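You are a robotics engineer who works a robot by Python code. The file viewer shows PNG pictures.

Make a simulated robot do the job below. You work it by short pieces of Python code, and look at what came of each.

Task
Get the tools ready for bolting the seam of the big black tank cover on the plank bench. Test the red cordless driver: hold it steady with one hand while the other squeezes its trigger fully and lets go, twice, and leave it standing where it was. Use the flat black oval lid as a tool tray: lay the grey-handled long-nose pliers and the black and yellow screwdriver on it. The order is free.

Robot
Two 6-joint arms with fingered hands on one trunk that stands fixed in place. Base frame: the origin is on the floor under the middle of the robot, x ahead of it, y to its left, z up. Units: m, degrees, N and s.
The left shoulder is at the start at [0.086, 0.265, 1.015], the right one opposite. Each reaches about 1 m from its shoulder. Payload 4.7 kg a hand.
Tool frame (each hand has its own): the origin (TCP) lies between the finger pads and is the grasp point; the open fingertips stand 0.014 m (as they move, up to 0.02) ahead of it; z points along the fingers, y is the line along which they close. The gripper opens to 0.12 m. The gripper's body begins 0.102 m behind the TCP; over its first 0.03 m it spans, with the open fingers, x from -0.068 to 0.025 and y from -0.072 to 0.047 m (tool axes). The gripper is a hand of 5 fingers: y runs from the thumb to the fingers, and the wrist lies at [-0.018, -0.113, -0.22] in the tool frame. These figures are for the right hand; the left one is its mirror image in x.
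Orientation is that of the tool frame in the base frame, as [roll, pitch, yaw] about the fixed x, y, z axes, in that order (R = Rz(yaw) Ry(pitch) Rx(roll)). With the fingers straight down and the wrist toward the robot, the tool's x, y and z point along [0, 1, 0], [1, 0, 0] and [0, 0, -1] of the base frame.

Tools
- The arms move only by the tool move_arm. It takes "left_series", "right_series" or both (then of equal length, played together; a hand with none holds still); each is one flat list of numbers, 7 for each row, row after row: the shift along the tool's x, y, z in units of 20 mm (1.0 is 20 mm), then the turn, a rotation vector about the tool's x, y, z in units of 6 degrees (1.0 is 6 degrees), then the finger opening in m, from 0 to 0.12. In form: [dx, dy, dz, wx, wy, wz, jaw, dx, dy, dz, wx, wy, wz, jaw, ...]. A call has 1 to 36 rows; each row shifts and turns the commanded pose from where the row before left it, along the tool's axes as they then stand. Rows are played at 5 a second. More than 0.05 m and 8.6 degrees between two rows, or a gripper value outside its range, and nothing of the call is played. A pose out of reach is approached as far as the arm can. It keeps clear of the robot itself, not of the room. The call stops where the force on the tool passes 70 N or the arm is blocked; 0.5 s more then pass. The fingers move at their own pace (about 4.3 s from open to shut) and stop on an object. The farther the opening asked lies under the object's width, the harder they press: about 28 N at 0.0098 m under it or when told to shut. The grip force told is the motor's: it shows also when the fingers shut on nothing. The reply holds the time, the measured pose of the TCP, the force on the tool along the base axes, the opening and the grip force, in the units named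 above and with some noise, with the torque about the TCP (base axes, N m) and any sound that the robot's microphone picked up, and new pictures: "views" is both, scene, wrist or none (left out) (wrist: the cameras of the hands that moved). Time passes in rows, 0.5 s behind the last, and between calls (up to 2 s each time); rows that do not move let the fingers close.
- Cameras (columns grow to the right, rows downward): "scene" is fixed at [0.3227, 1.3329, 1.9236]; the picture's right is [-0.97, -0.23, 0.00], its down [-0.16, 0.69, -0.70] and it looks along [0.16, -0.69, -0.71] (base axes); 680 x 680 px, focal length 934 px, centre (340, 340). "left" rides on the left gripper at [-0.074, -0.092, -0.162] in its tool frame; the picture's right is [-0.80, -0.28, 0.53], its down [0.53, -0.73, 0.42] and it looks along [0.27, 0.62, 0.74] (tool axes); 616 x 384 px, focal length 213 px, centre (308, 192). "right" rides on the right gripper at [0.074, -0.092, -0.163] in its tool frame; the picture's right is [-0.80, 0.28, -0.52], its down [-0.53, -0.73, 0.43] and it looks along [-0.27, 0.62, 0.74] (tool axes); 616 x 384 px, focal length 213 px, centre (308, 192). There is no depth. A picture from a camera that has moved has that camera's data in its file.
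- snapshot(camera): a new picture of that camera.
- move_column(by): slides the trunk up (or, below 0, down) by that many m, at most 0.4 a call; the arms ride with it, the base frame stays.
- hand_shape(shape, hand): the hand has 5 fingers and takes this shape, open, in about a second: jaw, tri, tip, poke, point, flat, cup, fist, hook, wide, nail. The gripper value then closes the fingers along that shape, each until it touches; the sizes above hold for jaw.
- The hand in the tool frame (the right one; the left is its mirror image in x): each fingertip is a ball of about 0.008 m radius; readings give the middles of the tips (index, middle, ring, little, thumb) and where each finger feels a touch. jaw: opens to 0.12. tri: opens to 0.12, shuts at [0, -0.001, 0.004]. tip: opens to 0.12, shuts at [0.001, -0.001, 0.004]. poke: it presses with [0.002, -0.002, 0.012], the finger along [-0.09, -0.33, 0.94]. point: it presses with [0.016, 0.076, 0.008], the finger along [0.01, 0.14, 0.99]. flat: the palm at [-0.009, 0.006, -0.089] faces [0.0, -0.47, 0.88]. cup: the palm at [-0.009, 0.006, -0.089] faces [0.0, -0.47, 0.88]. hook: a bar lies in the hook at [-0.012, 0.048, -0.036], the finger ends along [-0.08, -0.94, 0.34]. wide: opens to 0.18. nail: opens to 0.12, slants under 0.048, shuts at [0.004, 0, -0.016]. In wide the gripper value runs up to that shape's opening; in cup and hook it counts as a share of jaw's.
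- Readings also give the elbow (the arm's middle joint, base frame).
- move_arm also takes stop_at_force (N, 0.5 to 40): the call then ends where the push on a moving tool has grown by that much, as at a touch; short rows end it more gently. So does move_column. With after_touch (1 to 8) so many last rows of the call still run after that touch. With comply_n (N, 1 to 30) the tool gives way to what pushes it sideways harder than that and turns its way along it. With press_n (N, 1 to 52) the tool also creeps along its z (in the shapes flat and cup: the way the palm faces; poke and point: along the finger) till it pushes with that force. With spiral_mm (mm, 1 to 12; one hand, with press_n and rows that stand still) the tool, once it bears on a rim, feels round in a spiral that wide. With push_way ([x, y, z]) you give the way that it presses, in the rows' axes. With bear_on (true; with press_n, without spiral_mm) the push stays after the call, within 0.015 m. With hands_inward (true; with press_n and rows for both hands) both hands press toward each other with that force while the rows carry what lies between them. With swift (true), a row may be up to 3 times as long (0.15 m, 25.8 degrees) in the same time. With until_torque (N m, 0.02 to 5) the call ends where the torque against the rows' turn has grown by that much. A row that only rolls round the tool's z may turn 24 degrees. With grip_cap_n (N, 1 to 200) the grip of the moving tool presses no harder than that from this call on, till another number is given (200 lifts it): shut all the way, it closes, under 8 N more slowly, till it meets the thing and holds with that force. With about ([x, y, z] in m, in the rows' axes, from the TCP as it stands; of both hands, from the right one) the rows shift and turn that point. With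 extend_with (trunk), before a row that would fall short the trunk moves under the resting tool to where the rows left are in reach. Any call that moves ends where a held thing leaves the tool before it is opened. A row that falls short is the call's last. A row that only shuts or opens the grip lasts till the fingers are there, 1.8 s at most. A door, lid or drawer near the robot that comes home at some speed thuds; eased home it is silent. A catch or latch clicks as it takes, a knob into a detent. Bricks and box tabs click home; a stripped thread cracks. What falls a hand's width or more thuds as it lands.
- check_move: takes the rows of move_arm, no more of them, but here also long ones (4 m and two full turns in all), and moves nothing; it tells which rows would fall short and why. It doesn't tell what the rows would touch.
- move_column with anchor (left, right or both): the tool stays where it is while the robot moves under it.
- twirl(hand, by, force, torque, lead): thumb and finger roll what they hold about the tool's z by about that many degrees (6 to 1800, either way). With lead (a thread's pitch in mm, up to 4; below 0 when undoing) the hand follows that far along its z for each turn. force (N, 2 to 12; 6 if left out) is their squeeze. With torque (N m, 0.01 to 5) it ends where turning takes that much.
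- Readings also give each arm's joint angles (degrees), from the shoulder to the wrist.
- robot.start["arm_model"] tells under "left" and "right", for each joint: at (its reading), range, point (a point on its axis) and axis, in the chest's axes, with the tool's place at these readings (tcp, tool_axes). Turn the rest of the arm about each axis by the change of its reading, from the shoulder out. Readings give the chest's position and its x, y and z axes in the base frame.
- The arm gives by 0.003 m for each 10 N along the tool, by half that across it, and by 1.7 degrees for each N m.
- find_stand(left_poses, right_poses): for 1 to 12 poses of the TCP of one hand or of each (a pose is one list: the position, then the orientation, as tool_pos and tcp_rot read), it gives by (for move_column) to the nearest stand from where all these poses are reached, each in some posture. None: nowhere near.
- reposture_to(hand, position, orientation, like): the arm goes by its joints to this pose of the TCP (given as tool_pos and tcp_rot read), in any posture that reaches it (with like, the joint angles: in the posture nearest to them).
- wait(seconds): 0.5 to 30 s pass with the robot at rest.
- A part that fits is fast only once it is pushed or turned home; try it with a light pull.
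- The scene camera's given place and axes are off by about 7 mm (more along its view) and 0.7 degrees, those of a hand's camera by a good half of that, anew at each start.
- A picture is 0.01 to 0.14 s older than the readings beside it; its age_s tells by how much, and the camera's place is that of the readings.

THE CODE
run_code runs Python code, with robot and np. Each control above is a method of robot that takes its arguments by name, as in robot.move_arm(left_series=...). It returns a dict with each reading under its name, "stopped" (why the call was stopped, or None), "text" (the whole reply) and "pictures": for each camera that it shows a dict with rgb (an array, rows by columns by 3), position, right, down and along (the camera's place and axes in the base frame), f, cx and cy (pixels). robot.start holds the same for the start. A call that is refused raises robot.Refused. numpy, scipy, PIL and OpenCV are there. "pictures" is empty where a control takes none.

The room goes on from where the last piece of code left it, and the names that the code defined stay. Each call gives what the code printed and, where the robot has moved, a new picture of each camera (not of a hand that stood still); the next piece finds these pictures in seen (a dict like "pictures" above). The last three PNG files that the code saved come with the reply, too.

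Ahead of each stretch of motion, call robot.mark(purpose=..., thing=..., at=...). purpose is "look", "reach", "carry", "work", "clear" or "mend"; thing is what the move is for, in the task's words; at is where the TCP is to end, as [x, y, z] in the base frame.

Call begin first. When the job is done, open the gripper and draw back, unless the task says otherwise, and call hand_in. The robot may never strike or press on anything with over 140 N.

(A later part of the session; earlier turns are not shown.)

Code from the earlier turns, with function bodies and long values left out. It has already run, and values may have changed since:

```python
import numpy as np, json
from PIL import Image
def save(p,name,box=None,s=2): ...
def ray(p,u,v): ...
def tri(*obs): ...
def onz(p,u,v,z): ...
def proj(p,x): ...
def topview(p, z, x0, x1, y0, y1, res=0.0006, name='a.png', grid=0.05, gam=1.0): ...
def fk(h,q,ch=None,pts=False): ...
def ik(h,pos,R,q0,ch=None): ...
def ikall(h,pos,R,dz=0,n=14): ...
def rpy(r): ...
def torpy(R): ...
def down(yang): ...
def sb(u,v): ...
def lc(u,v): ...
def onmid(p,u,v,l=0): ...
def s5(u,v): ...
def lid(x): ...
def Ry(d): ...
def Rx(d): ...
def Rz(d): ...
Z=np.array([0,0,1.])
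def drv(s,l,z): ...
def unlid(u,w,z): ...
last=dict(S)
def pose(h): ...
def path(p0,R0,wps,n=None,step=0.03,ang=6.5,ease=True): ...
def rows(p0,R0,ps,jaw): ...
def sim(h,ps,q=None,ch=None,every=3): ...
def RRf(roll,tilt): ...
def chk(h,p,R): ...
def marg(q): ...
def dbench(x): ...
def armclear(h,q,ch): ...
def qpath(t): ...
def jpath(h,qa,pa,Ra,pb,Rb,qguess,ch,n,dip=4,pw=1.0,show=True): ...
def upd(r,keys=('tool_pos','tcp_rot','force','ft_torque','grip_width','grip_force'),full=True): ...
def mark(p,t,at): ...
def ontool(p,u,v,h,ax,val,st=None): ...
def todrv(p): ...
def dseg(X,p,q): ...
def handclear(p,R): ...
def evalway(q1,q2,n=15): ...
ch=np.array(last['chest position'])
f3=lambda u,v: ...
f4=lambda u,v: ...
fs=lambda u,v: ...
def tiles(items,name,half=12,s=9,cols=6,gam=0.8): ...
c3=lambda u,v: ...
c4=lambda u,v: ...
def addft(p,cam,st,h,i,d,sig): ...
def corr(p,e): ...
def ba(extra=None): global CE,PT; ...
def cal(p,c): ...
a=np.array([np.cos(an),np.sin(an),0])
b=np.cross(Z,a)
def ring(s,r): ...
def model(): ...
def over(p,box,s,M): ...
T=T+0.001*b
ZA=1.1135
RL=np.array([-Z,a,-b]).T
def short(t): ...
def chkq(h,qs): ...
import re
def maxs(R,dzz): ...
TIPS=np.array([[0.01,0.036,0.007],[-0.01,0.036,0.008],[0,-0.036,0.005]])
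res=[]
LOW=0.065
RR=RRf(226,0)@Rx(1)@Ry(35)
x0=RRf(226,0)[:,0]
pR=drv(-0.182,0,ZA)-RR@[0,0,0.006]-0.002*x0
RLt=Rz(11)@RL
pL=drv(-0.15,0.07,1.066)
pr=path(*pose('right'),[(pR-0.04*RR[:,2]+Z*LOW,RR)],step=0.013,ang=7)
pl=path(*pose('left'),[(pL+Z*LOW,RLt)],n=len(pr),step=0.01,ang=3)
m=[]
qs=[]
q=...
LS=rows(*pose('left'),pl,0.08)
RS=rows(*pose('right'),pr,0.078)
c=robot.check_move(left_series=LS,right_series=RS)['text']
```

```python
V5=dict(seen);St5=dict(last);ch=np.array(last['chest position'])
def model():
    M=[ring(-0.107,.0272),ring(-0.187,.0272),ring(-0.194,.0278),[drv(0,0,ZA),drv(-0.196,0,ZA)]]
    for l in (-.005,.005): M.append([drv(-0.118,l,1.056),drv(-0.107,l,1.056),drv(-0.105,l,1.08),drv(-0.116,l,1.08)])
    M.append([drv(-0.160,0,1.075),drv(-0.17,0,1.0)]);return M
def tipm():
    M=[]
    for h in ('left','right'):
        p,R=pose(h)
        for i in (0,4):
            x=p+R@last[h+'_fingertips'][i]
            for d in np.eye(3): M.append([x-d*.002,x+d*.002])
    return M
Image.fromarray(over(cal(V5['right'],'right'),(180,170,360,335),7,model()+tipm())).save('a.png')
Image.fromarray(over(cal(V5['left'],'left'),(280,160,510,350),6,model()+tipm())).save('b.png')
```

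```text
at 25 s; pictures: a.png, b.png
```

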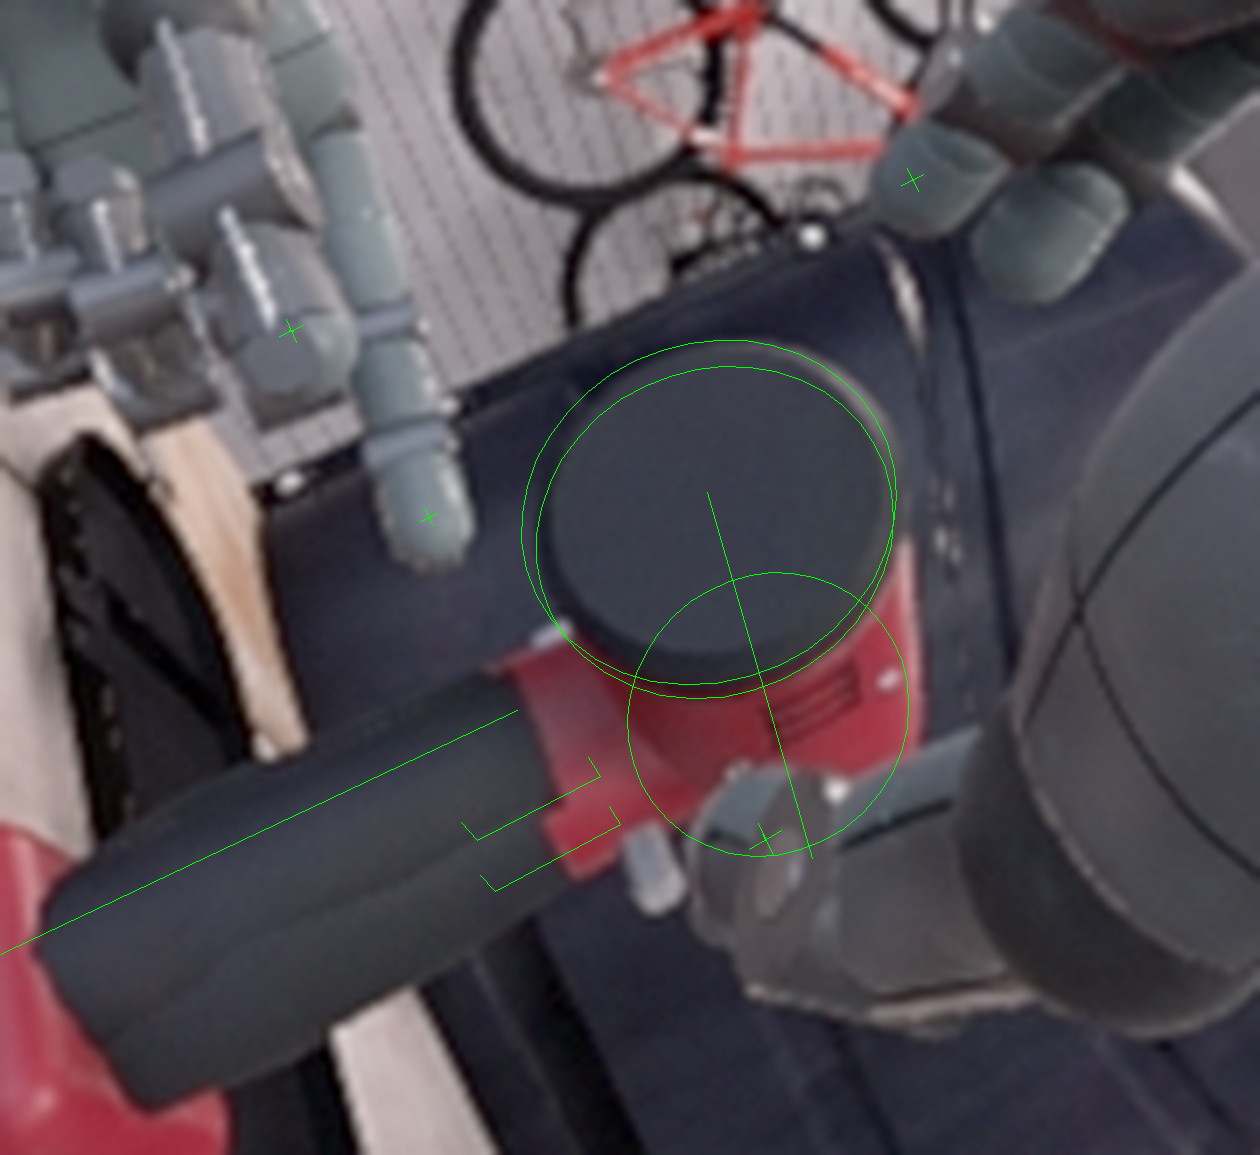

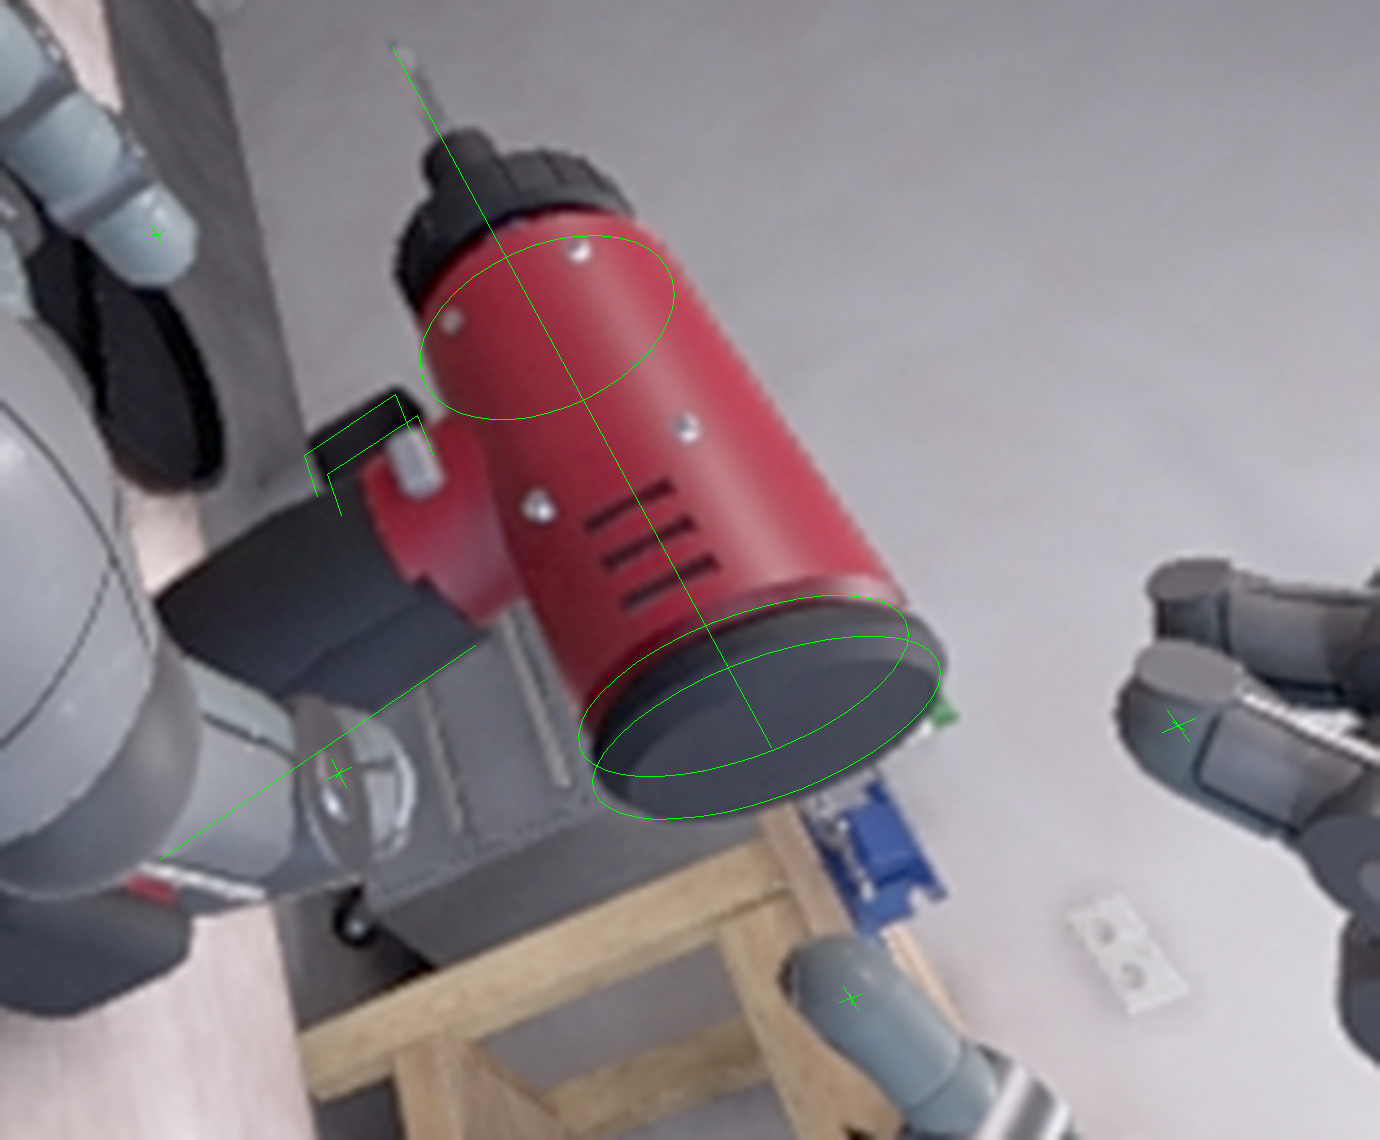

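```python
ZA=1.1146;T=T-0.0006*b
for s_ in (-0.181,-0.182,-0.183,-0.184,-0.185):
    pR=drv(s_,0,ZA)-RR@[0,-0.0003,0.005]-0.002*x0
    c=robot.check_move(right_series=rows(*pose('right'),[(pR+0.002*a,RR)],0.07))['text'];print(s_,short(c))
    if c.startswith('every'): break
pr=path(*pose('right'),[(pR,RR)],n=7)
mark('reach','red cordless driver',pR)
r=upd(robot.move_arm(right_series=rows(*pose('right'),pr,0.07),grip_cap_n=14),full=False)
p,R=pose('right');print(p-pR,[todrv(p+R@last['right_fingertips'][i]) for i in (0,1,4)])
if r['stopped'] is None and np.linalg.norm(p-pR)<0.003:
    mark('work','hold the red cordless driver steady',pR)
    r=upd(robot.move_arm(right_series=[0,0,0,0,0,0,0.042]*6,grip_cap_n=14))
    p,R=pose('right');print([todrv(p+R@last['right_fingertips'][i]) for i in (0,1,4)])
    save(robot.snapshot(camera='left')['pictures']['left'],'a.png',(280,160,510,350),5)
```

```text
-0.181 right hand would fall short: row 1 (row 1: the arm would meet the robot's body; short by 0.012 m and 0.0 degrees; no clear posture reaches the last po | 
-0.182 right hand would fall short: row 1 (row 1: the arm would meet the robot's body; short by 0.011 m and 0.0 degrees; no clear posture reaches the last po | 
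-0.183 right hand would fall short: row 1 (row 1: the arm would meet the robot's body; short by 0.01 m and 0.0 degrees; no clear posture reaches the last pos | 
-0.184 right hand would fall short: row 1 (row 1: the arm would meet the robot's body; short by 0.01 m and 0.0 degrees; no clear posture reaches the last pos | 
-0.185 right hand would fall short: row 1 (row 1: the arm would meet the robot's body; short by 0.009 m and 0.0 degrees; no clear posture reaches the last po | 
('stopped', None, {'left_tool_pos': [0.6363, 0.4361, 1.0667], 'left_tcp_rot': [156.2, 89.6, 132.5], 'left_force': [0.5, -0.9, 0.2], 'left_ft_torque': [-0.04, 0.01, 0.0], 'left_grip_width': 0.0817, 'left_grip_force': 0.0, 'right_tool_pos': [0.6725, 0.3549, 1.1199], 'right_tcp_rot': [120.0, 33.9, -170.1], 'right_force': [-0.5, 0.2, -0.2], 'right_ft_torque': [0.04, 0.04, 0.01], 'right_grip_width': 0.069, 'right_grip_force': 0.0})
[-0.0023 -0.006   0.0017] [array([-0.196,  0.033,  1.142]), array([-0.185,  0.021,  1.154]), array([-0.194, -0.034,  1.087])]
at 27 s; pictures: scene, right
```

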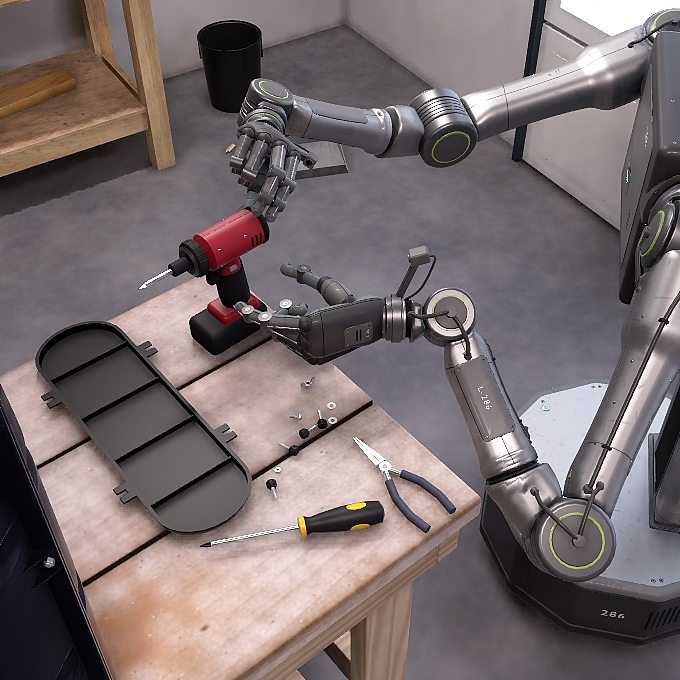

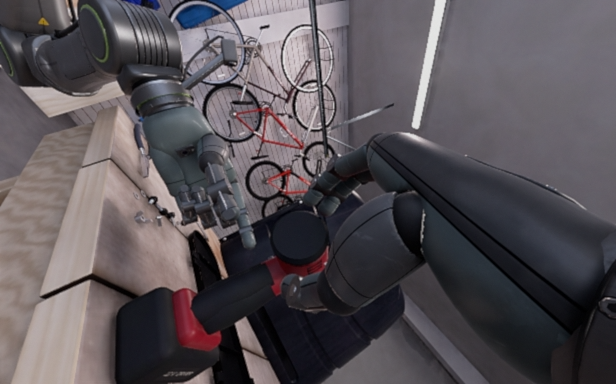

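```python
print(last['text']);ch=np.array(last['chest position'])
q=np.array(last['right_joint angles']);print(fk('right',q,ch,True)[2][5],fk('right',q,ch)[0]-pose('right')[0])
def maxs(R,dzz,off=0.002):
    x0_=R[:,0]-a*(a@R[:,0]);x0_/=np.linalg.norm(x0_)
    p=drv(-0.178,0,ZA+dzz)-R@[0,0,0.005]-off*x0_;ds=np.arange(-0.03,0.02,0.002)
    pn,Rn=pose('right')
    pr_=[(pn-0.03*a,Rn),(p-0.05*a,R)]+[(p+d*a,R) for d in ds]
    t=robot.check_move(right_series=rows(*pose('right'),pr_,0.07))['text']
    m=re.search(r'\(row (\d+): (.*?); short by ([\d.]+)',t)
    return (round(float(-0.178+ds[int(m[1])-3]),4),float(m[3])) if m and int(m[1])>2 else t[:40]
for dzz in (0,0.02,0.04,0.07,0.1):
    print('lower',dzz)
    for roll in (210,218,226):
        print('  ',roll,[(t,maxs(RRf(roll,-t),dzz)) for t in (26,29,32,35)])
```

```text
t: 26.7
left_tool_pos: [0.6363, 0.4361, 1.0667]
left_tcp_rot: [156.2, 89.6, 132.5]
left_force: [0.5, -0.9, 0.2]
left_ft_torque: [-0.04, 0.01, 0.0]
left_grip_width: 0.0817
left_grip_force: 0.0
left_shape: tip
left_fingertips: [[-0.0001, 0.048, 0.0052], [0.0095, -0.0038, -0.0564], [0.0297, -0.0078, -0.066], [0.0434, -0.0102, -0.0741], [0.0003, -0.05, 0.0033]]
left_joint angles: [13.9, 55.4, 0.0, 137.4, 0.7, -69.1, 143.0]
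left_elbow: [0.1859, 0.6114, 0.8769]
right_tool_pos: [0.6725, 0.3549, 1.1199]
right_tcp_rot: [120.0, 33.9, -170.1]
right_force: [-0.5, 0.2, -0.2]
right_ft_torque: [0.04, 0.04, 0.01]
right_grip_width: 0.069
right_grip_force: 0.0
right_shape: tri
right_fingertips: [[0.0103, 0.0427, 0.0058], [-0.01, 0.043, 0.005], [-0.0305, -0.0087, -0.0659], [-0.0429, -0.0097, -0.0739], [0.0002, -0.0445, 0.003]]
right_joint angles: [81.7, -12.8, 0.0, 40.9, 98.4, -68.2, -100.2]
right_elbow: [0.4603, -0.0616, 1.0387]
right hand out of reach, approached as far as the arm can: row 6 (row 6: the arm would meet the robot's body; short by 0.005 m and 0.0 degrees)
right joints allow a turn about the tool's z of: [10.0, -10.0]
trunk travel left (down, up): [-0.58, 0.36]
chest position: [0.0053, 0.004, 1.1013]
chest axes: [[1.0, 0.0, -0.0041], [0.0, 1.0, -0.003], [0.0041, 0.003, 1.0]]
[0.7215 0.1107 1.1435] [-0.002  -0.0019  0.0044]
lower 0
   210 [(26, (-0.208, 0.007)), (29, (-0.19, 0.003)), (32, (-0.184, 0.003)), (35, (-0.182, 0.005))]
   218 [(26, (-0.208, 0.016)), (29, (-0.184, 0.004)), (32, (-0.178, 0.004)), (35, 'every row is in reach\nright fingertips a')]
   226 [(26, (-0.208, 0.018)), (29, 'every row is in reach\nright fingertips a'), (32, 'every row is in reach\nright fingertips a'), (35, 'every row is in reach\nright fingertips a')]
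lower 0.02
   210 [(26, (-0.19, 0.005)), (29, (-0.18, 0.005)), (32, (-0.18, 0.004)), (35, (-0.182, 0.003))]
   218 [(26, (-0.192, 0.004)), (29, (-0.178, 0.003)), (32, (-0.176, 0.003)), (35, 'every row is in reach\nright fingertips a')]
   226 [(26, (-0.208, 0.01)), (29, 'every row is in reach\nright fingertips a'), (32, 'every row is in reach\nright fingertips a'), (35, 'every row is in reach\nright fingertips a')]
lower 0.04
   210 [(26, (-0.182, 0.003)), (29, (-0.176, 0.004)), (32, (-0.178, 0.004)), (35, (-0.182, 0.003))]
   218 [(26, (-0.18, 0.004)), (29, (-0.172, 0.004)), (32, (-0.174, 0.003)), (35, 'every row is in reach\nright fingertips a')]
   226 [(26, (-0.188, 0.005)), (29, 'every row is in reach\nright fingertips a'), (32, 'every row is in reach\nright fingertips a'), (35, 'every row is in reach\nright fingertips a')]
lower 0.07
   210 [(26, (-0.172, 0.005)), (29, (-0.172, 0.005)), (32, (-0.178, 0.003)), (35, (-0.182, 0.004))]
   218 [(26, (-0.17, 0.005)), (29, (-0.168, 0.004)), (32, (-0.172, 0.004)), (35, (-0.176, 0.005))]
   226 [(26, (-0.174, 0.004)), (29, (-0.168, 0.003)), (32, (-0.17, 0.005)), (35, (-0.174, 0.004))]
lower 0.1
   210 [(26, (-0.172, 0.003)), (29, (-0.172, 0.005)), (32, (-0.18, 0.003)), (35, (-0.186, 0.003))]
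   218 [(26, (-0.168, 0.003)), (29, (-0.168, 0.004)), (32, (-0.174, 0.004)), (35, (-0.18, 0.004))]
   226 [(26, (-0.168, 0.004)), (29, (-0.166, 0.005)), (32, (-0.17, 0.005)), (35, (-0.176, 0.004))]
at 27 s; pictures: scene
```

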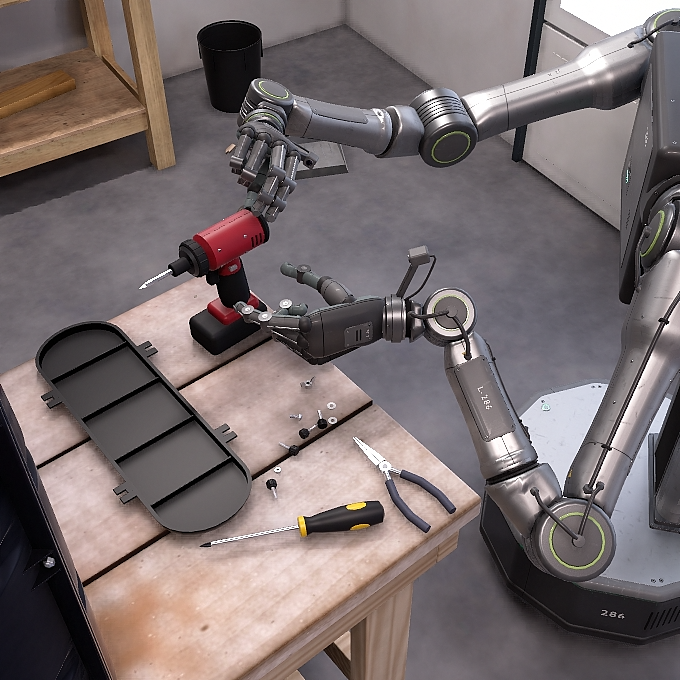

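```python
RR=RRf(225,0)@Rx(1)@Ry(34);x0=RRf(225,0)[:,0]
pR=drv(-0.181,0,ZA)-RR@[0,-0.0005,0.005]-0.002*x0
pr=path(*pose('right'),[(pR,RR)],n=3);RS=rows(*pose('right'),pr,0.066)
c=robot.check_move(right_series=RS)['text'];print(c)
if c.startswith('every'):
    mark('reach','red cordless driver',pR)
    r=upd(robot.move_arm(right_series=RS,grip_cap_n=14))
    p,R=pose('right');print(p-pR,[todrv(p+R@last['right_fingertips'][i]) for i in (0,1,4)])
    if r['stopped'] is None and np.linalg.norm(p-pR)<0.003:
        mark('work','hold the red cordless driver steady',pR)
        r=upd(robot.move_arm(right_series=[0,0,0,0,0,0,0.042]*5,grip_cap_n=14))
        p,R=pose('right');print([todrv(p+R@last['right_fingertips'][i]) for i in (0,1,4)])
    save(robot.snapshot(camera='left')['pictures']['left'],'a.png',(280,160,510,350),5)
```

```text
every row is in reach
right fingertips at the last pose, as now bent (base frame): [[0.646, 0.385, 1.142], [0.663, 0.387, 1.154], [0.696, 0.304, 1.158], [0.707, 0.298, 1.167], [0.704, 0.348, 1.088]]
t: 27.7
left_tool_pos: [0.6363, 0.4361, 1.0665]
left_tcp_rot: [156.2, 89.6, 132.5]
left_force: [0.1, 0.1, -0.1]
left_ft_torque: [0.0, -0.03, -0.01]
left_grip_width: 0.0817
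left_grip_force: 0.1
left_shape: tip
left_fingertips: [[-0.0001, 0.048, 0.0052], [0.0095, -0.0038, -0.0564], [0.0297, -0.0078, -0.066], [0.0434, -0.0102, -0.0741], [0.0003, -0.05, 0.0033]]
left_joint angles: [13.9, 55.4, 0.0, 137.4, 0.7, -69.1, 143.0]
left_elbow: [0.1859, 0.6114, 0.8769]
right_tool_pos: [0.6787, 0.3642, 1.1199]
right_tcp_rot: [119.5, 35.5, -171.5]
right_force: [-0.7, -0.6, -0.3]
right_ft_torque: [0.01, -0.03, -0.01]
right_grip_width: 0.0661
right_grip_force: 0.0
right_shape: tri
right_fingertips: [[0.01, 0.042, 0.0052], [-0.0102, 0.0421, 0.0049], [-0.0305, -0.0087, -0.0659], [-0.0429, -0.0097, -0.0739], [0.0003, -0.0431, 0.0023]]
right_joint angles: [82.7, -13.3, 0.0, 38.6, 98.9, -66.7, -103.5]
right_elbow: [0.4632, -0.0603, 1.0438]
right joints allow a turn about the tool's z of: [10.0, -10.0]
trunk travel left (down, up): [-0.58, 0.36]
chest position: [0.0053, 0.0039, 1.1013]
chest axes: [[1.0, 0.0, -0.0042], [0.0, 1.0, -0.0029], [0.0042, 0.0029, 1.0]]
[ 0.0019 -0.0001  0.0015] [array([-0.185,  0.033,  1.142]), array([-0.174,  0.021,  1.154]), array([-0.183, -0.034,  1.088])]
t: 30.2
left_tool_pos: [0.6363, 0.4359, 1.0667]
left_tcp_rot: [156.2, 89.6, 132.5]
left_force: [0.7, -0.4, -0.6]
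left_mean force: [0.09, 0.09, -0.08]
left_ft_torque: [0.0, 0.01, 0.05]
left_grip_width: 0.0817
left_grip_force: 0.0
left_shape: tip
left_fingertips: [[-0.0001, 0.048, 0.0052], [0.0095, -0.0038, -0.0564], [0.0297, -0.0078, -0.066], [0.0434, -0.0102, -0.0741], [0.0003, -0.05, 0.0033]]
left_joint angles: [13.9, 55.4, 0.0, 137.4, 0.7, -69.1, 143.0]
left_elbow: [0.1859, 0.6114, 0.8769]
right_tool_pos: [0.6788, 0.3642, 1.1204]
right_tcp_rot: [119.4, 35.4, -171.6]
right_force: [-0.6, 1.0, 3.2]
right_mean force: [-0.13, 1.0, 1.64]
right_ft_torque: [0.0, 0.03, 0.0]
right_grip_width: 0.0455
right_grip_force: 10.8
right_shape: tri
right_fingertips: [[0.0105, 0.0338, 0.0041], [-0.01, 0.0298, 0.0052], [-0.0312, -0.0048, -0.0788], [-0.044, -0.0056, -0.0842], [-0.0002, -0.032, 0.0029]]
right_touch: [[0.012, 0.0274, 0.0038], [-0.0074, 0.0253, 0.0057], -, -, [0.0018, -0.0265, 0.004]]
right_joint angles: [82.6, -13.3, 0.0, 38.9, 98.8, -66.5, -103.3]
right_elbow: [0.4632, -0.0603, 1.0438]
right joints allow a turn about the tool's z of: [10.0, -10.0]
trunk travel left (down, up): [-0.58, 0.36]
chest position: [0.005, 0.0039, 1.1014]
chest axes: [[1.0, 0.0, -0.0039], [0.0, 1.0, -0.0029], [0.0039, 0.0029, 1.0]]
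[array([-0.186,  0.027,  1.137]), array([-0.174,  0.012,  1.145]), array([-0.182, -0.026,  1.097])]
at 30 s; pictures: scene, right, a.png
```

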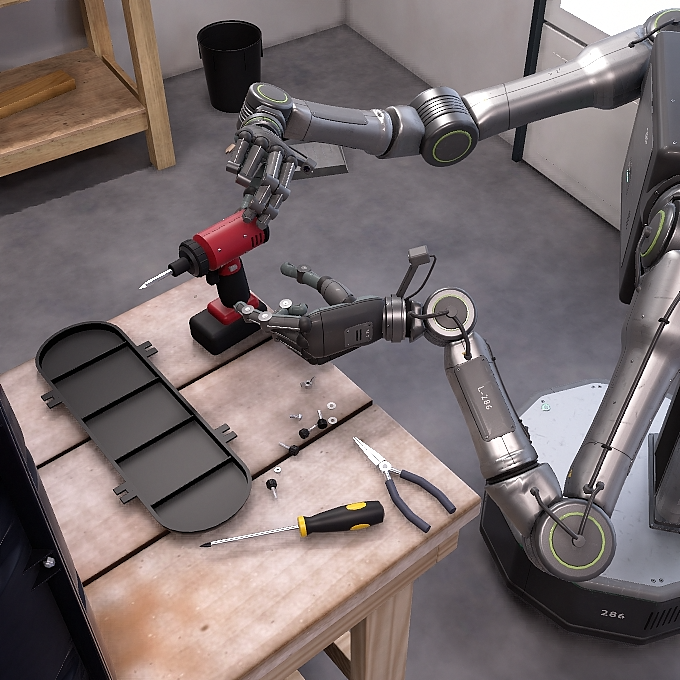

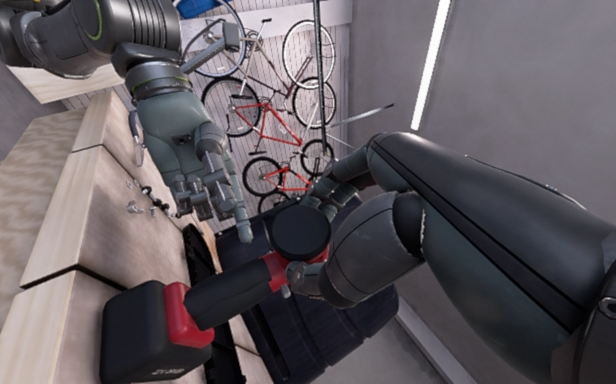

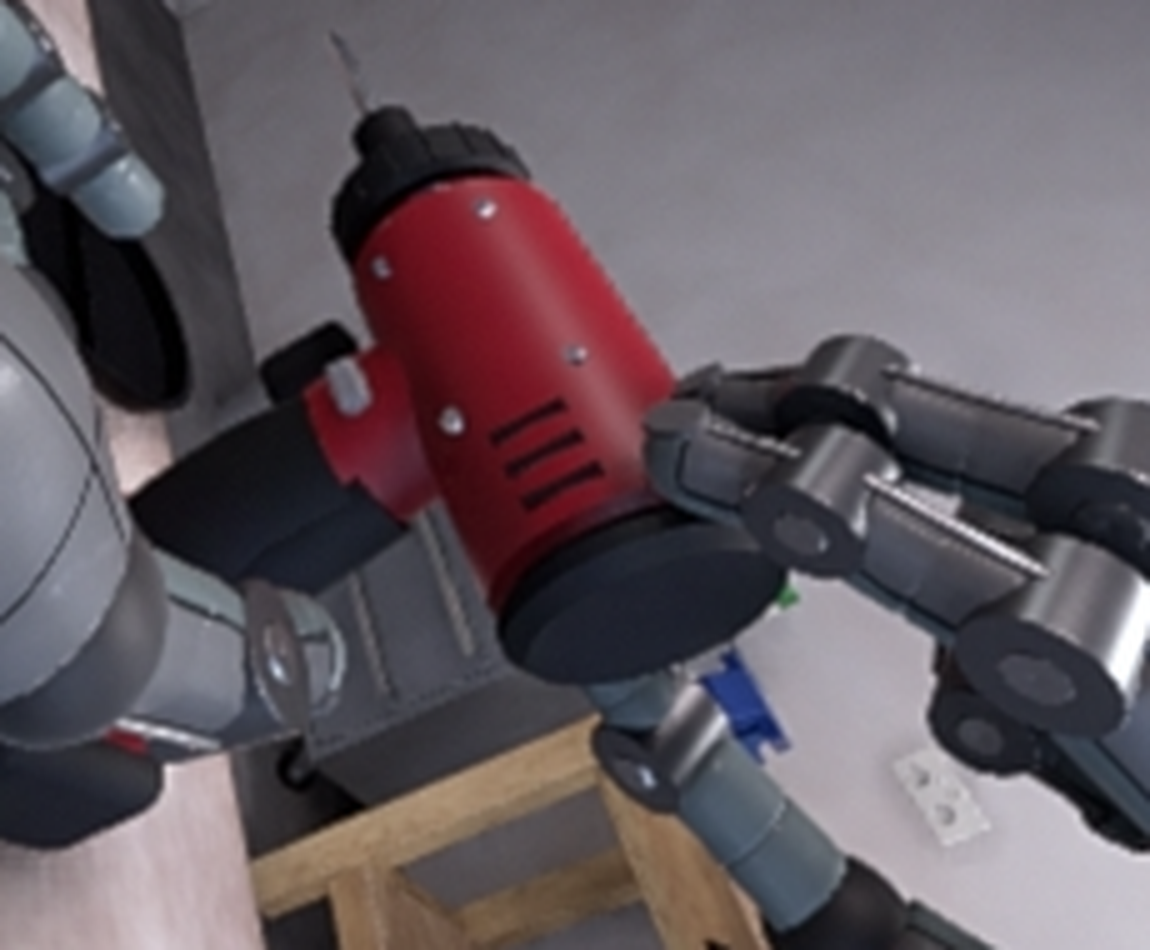

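```python
RLt=Rz(11)@RL;pL=drv(-0.133,-0.002,1.0675)
pl=path(*pose('left'),[(drv(-0.138,0.028,1.0675),RLt),(pL,RLt)],n=9)
q=np.array(last['left_joint angles']);offL=fk('left',q,ch)[0]-pose('left')[0];print(offL,armclear('left',q,ch));m=[]
for p_,R_ in pl:
    q,e=ik('left',p_+offL,R_,q,ch);m.append(armclear('left',q,ch)[1])
print(np.array(m))
LS=rows(*pose('left'),pl,[0.08]*7+[0.074,0.07])
c=robot.check_move(left_series=LS)['text'];print(c)
def tips(h,ii=(0,4)):
    p,R=pose(h);return [todrv(p+R@last[h+'_fingertips'][i]) for i in ii]
if c.startswith('every') and min(m)>0.062:
    mark('reach','trigger of the red cordless driver',pL)
    r=upd(robot.move_arm(left_series=LS,views='both'));print(tips('left'))
    V6={k:robot.snapshot(camera=k)['pictures'][k] for k in ('scene','left','right')}
    Image.fromarray(over(V6['scene'],(170,200,310,330),8,[])).save('a.png')
    Image.fromarray(over(V6['left'],(240,130,480,340),5,[])).save('b.png')
    Image.fromarray(over(V6['right'],(0,0,380,384),3,[])).save('c.png')
```

```text
[-0.0032 -0.0024  0.0031] (np.float64(0.12), np.float64(0.071), np.float64(0.159))
[0.07  0.068 0.066 0.064 0.065 0.068 0.07  0.072 0.073]
every row is in reach
left fingertips at the last pose, as now bent (base frame): [[0.729, 0.45, 1.068], [0.652, 0.427, 1.058], [0.641, 0.427, 1.038], [0.633, 0.428, 1.024], [0.688, 0.361, 1.068]]
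t: 32.6
left_tool_pos: [0.7062, 0.4093, 1.0673]
left_tcp_rot: [-125.9, 89.8, -149.8]
left_force: [0.0, -0.3, -0.4]
left_ft_torque: [-0.01, -0.01, 0.0]
left_grip_width: 0.0628
left_grip_force: 0.0
left_shape: tip
left_fingertips: [[-0.0001, 0.0395, 0.005], [0.0109, -0.0049, -0.0573], [0.0298, -0.0085, -0.0658], [0.0429, -0.01, -0.0737], [-0.0004, -0.0397, 0.0042]]
left_joint angles: [23.6, 41.7, 0.0, 128.1, -0.8, -68.2, 129.6]
left_elbow: [0.2626, 0.5375, 0.8281]
right_tool_pos: [0.6789, 0.3643, 1.1202]
right_tcp_rot: [119.6, 35.6, -171.6]
right_force: [0.1, 1.2, 1.5]
right_ft_torque: [-0.05, -0.02, -0.05]
right_grip_width: 0.0464
right_grip_force: 12.9
right_shape: tri
right_fingertips: [[0.0105, 0.0338, 0.0041], [-0.0102, 0.0294, 0.0046], [-0.0312, -0.0048, -0.0788], [-0.044, -0.0056, -0.0842], [-0.0002, -0.032, 0.0029]]
right_touch: [[0.0111, 0.0277, 0.0038], [-0.0087, 0.0249, 0.0067], -, -, [0.0016, -0.0263, 0.0041]]
right_joint angles: [82.6, -13.3, 0.0, 39.0, 98.6, -66.5, -103.3]
right_elbow: [0.4632, -0.0603, 1.0438]
left joints allow a turn about the tool's z of: [60.0, -50.0]
trunk travel left (down, up): [-0.58, 0.36]
chest position: [0.0055, 0.0037, 1.1013]
chest axes: [[1.0, 0.0, -0.0043], [0.0, 1.0, -0.0028], [0.0043, 0.0028, 1.0]]
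[array([-0.092,  0.001,  1.067]), array([-0.17 , -0.013,  1.068])]
at 33 s; pictures: scene, left, a.png, b.png, c.png
```

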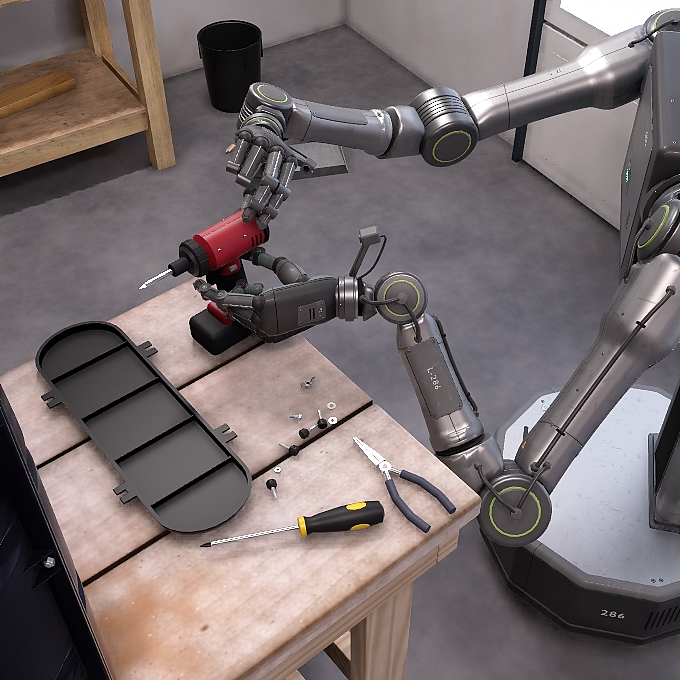

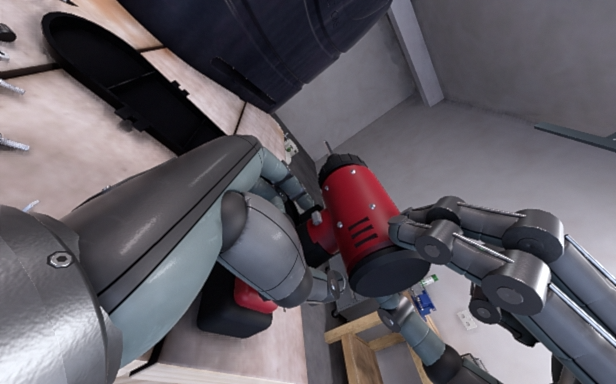

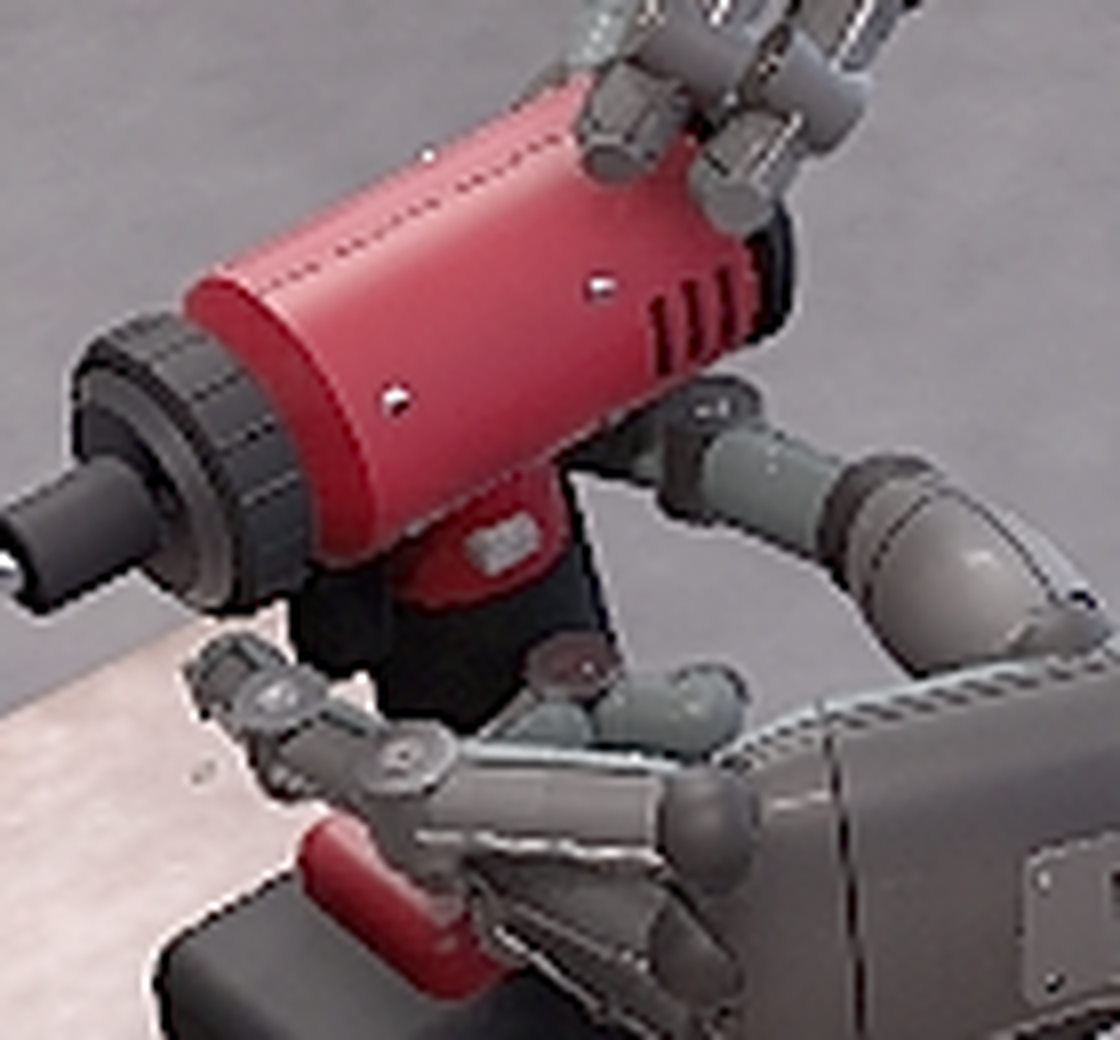

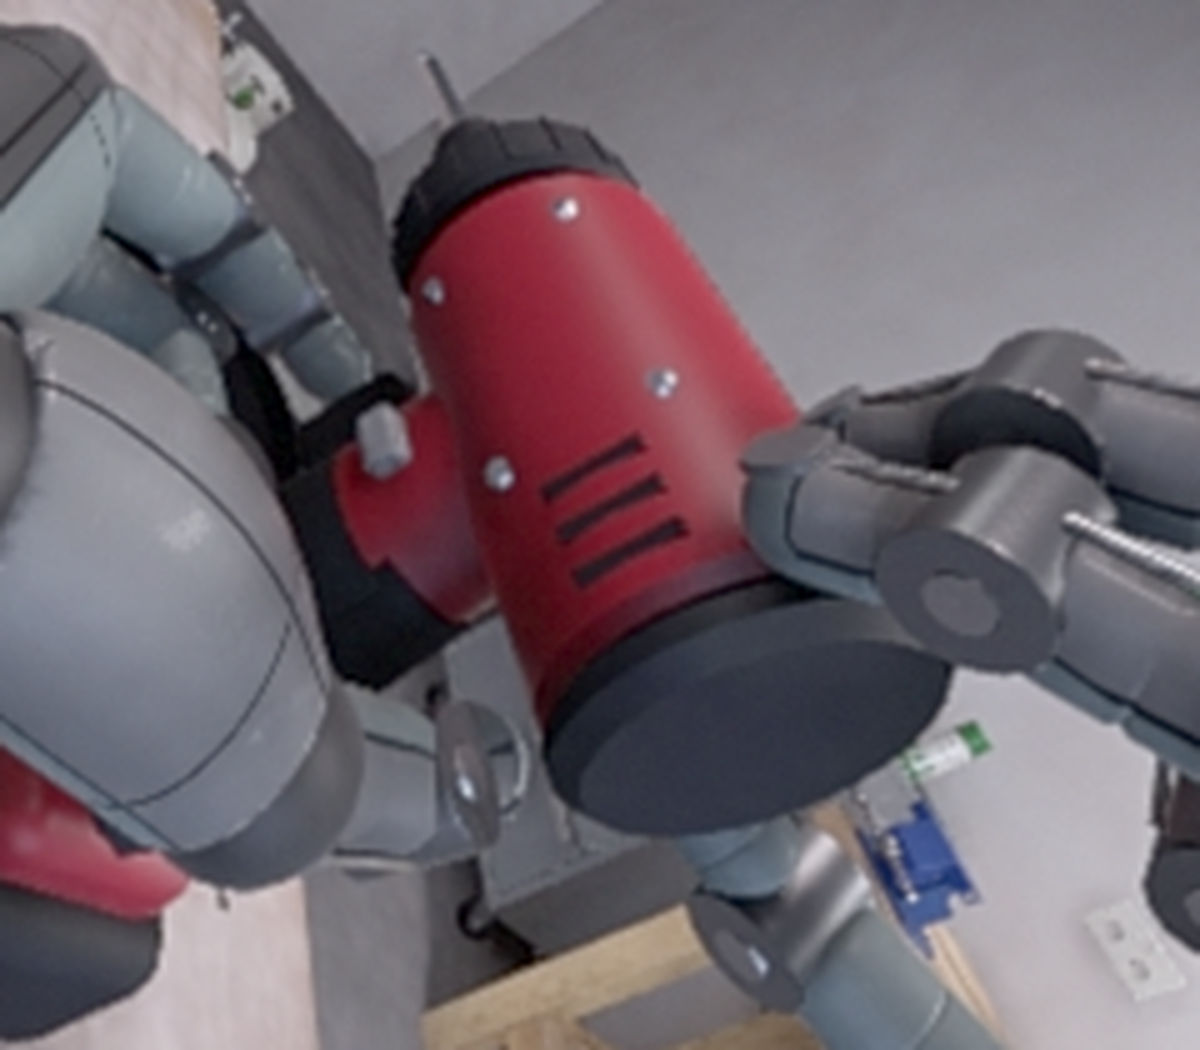

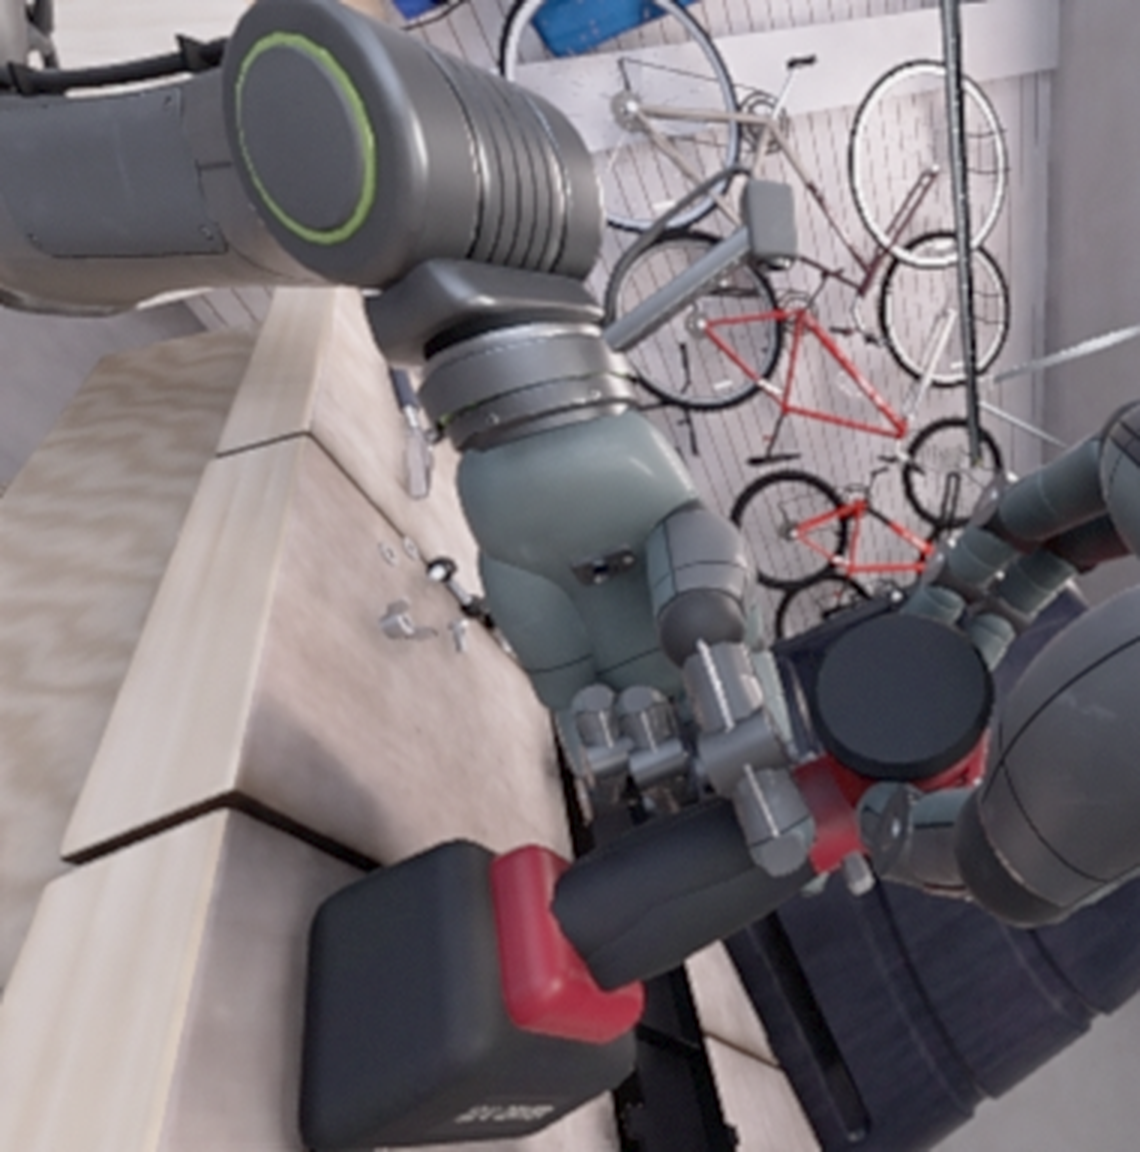

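```python
def look(tag=None):
    V={k:robot.snapshot(camera=k)['pictures'][k] for k in ('scene','left')}
    Image.fromarray(np.hstack([over(V6['scene'],(130,225,270,315),6,[]),over(V['scene'],(130,225,270,315),6,[])])).save('a.png')
    Image.fromarray(np.hstack([over(V6['left'],(270,135,380,275),7,[]),over(V['left'],(270,135,380,275),7,[])])).save('b.png')
    return V
def yrows(l): return [float(x) for d,j in l for x in (0,d/0.02,0,0,0,0,j)]
mark('work','squeeze the trigger of the red cordless driver',pL-0.0035*RLt[:,1])
r=upd(robot.move_arm(left_series=yrows([(0,0.058),(-0.001,0.053),(-0.0015,0.048),(-0.001,0.044),(0,0.039),(0,0.039),(0,0.039)]),grip_cap_n=20))
print(tips('left'));V7=look()
```

```text
t: 35.4
left_tool_pos: [0.7045, 0.4069, 1.0674]
left_tcp_rot: [-108.0, 89.7, -131.5]
left_force: [2.1, 0.3, -0.9]
left_mean force: [1.5, 0.26, -0.18]
left_ft_torque: [0.03, 0.0, 0.1]
left_grip_width: 0.0432
left_grip_force: 11.9
left_shape: tip
left_fingertips: [[0.0002, 0.0304, 0.0031], [0.0102, -0.0026, -0.0698], [0.0301, -0.0053, -0.0787], [0.043, -0.0063, -0.0842], [-0.0005, -0.0288, 0.0035]]
left_touch: [[-0.0005, 0.0248, 0.0031], -, -, -, [-0.0004, -0.0224, 0.0007]]
left_joint angles: [23.8, 41.1, 0.0, 128.7, -1.2, -69.0, 129.2]
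left_elbow: [0.268, 0.5328, 0.8273]
right_tool_pos: [0.6789, 0.3644, 1.1203]
right_tcp_rot: [119.4, 35.4, -171.8]
right_force: [0.1, 0.9, 2.9]
right_mean force: [0.01, 1.18, 3.01]
right_ft_torque: [0.02, 0.02, -0.03]
right_grip_width: 0.0463
right_grip_force: 12.2
right_shape: tri
right_fingertips: [[0.0104, 0.0322, 0.0052], [-0.0111, 0.0293, 0.0037], [-0.0312, -0.0048, -0.0788], [-0.044, -0.0056, -0.0842], [-0.0002, -0.032, 0.0029]]
right_touch: [[0.0114, 0.0283, 0.0048], [-0.0083, 0.0243, 0.0058], -, -, [0.0019, -0.0264, 0.0046]]
right_joint angles: [82.5, -13.3, 0.0, 39.1, 98.6, -66.4, -103.1]
right_elbow: [0.4593, -0.0599, 1.0429]
left joints allow a turn about the tool's z of: [60.0, -50.0]
trunk travel left (down, up): [-0.58, 0.36]
chest position: [0.0046, 0.0019, 1.1027]
chest axes: [[1.0, 0.0, -0.0046], [0.0, 1.0, -0.0027], [0.0046, 0.0027, 1.0]]
heard: click
[array([-0.104,  0.001,  1.067]), array([-0.162, -0.011,  1.068])]
at 36 s; pictures: scene, left, a.png, b.png
```

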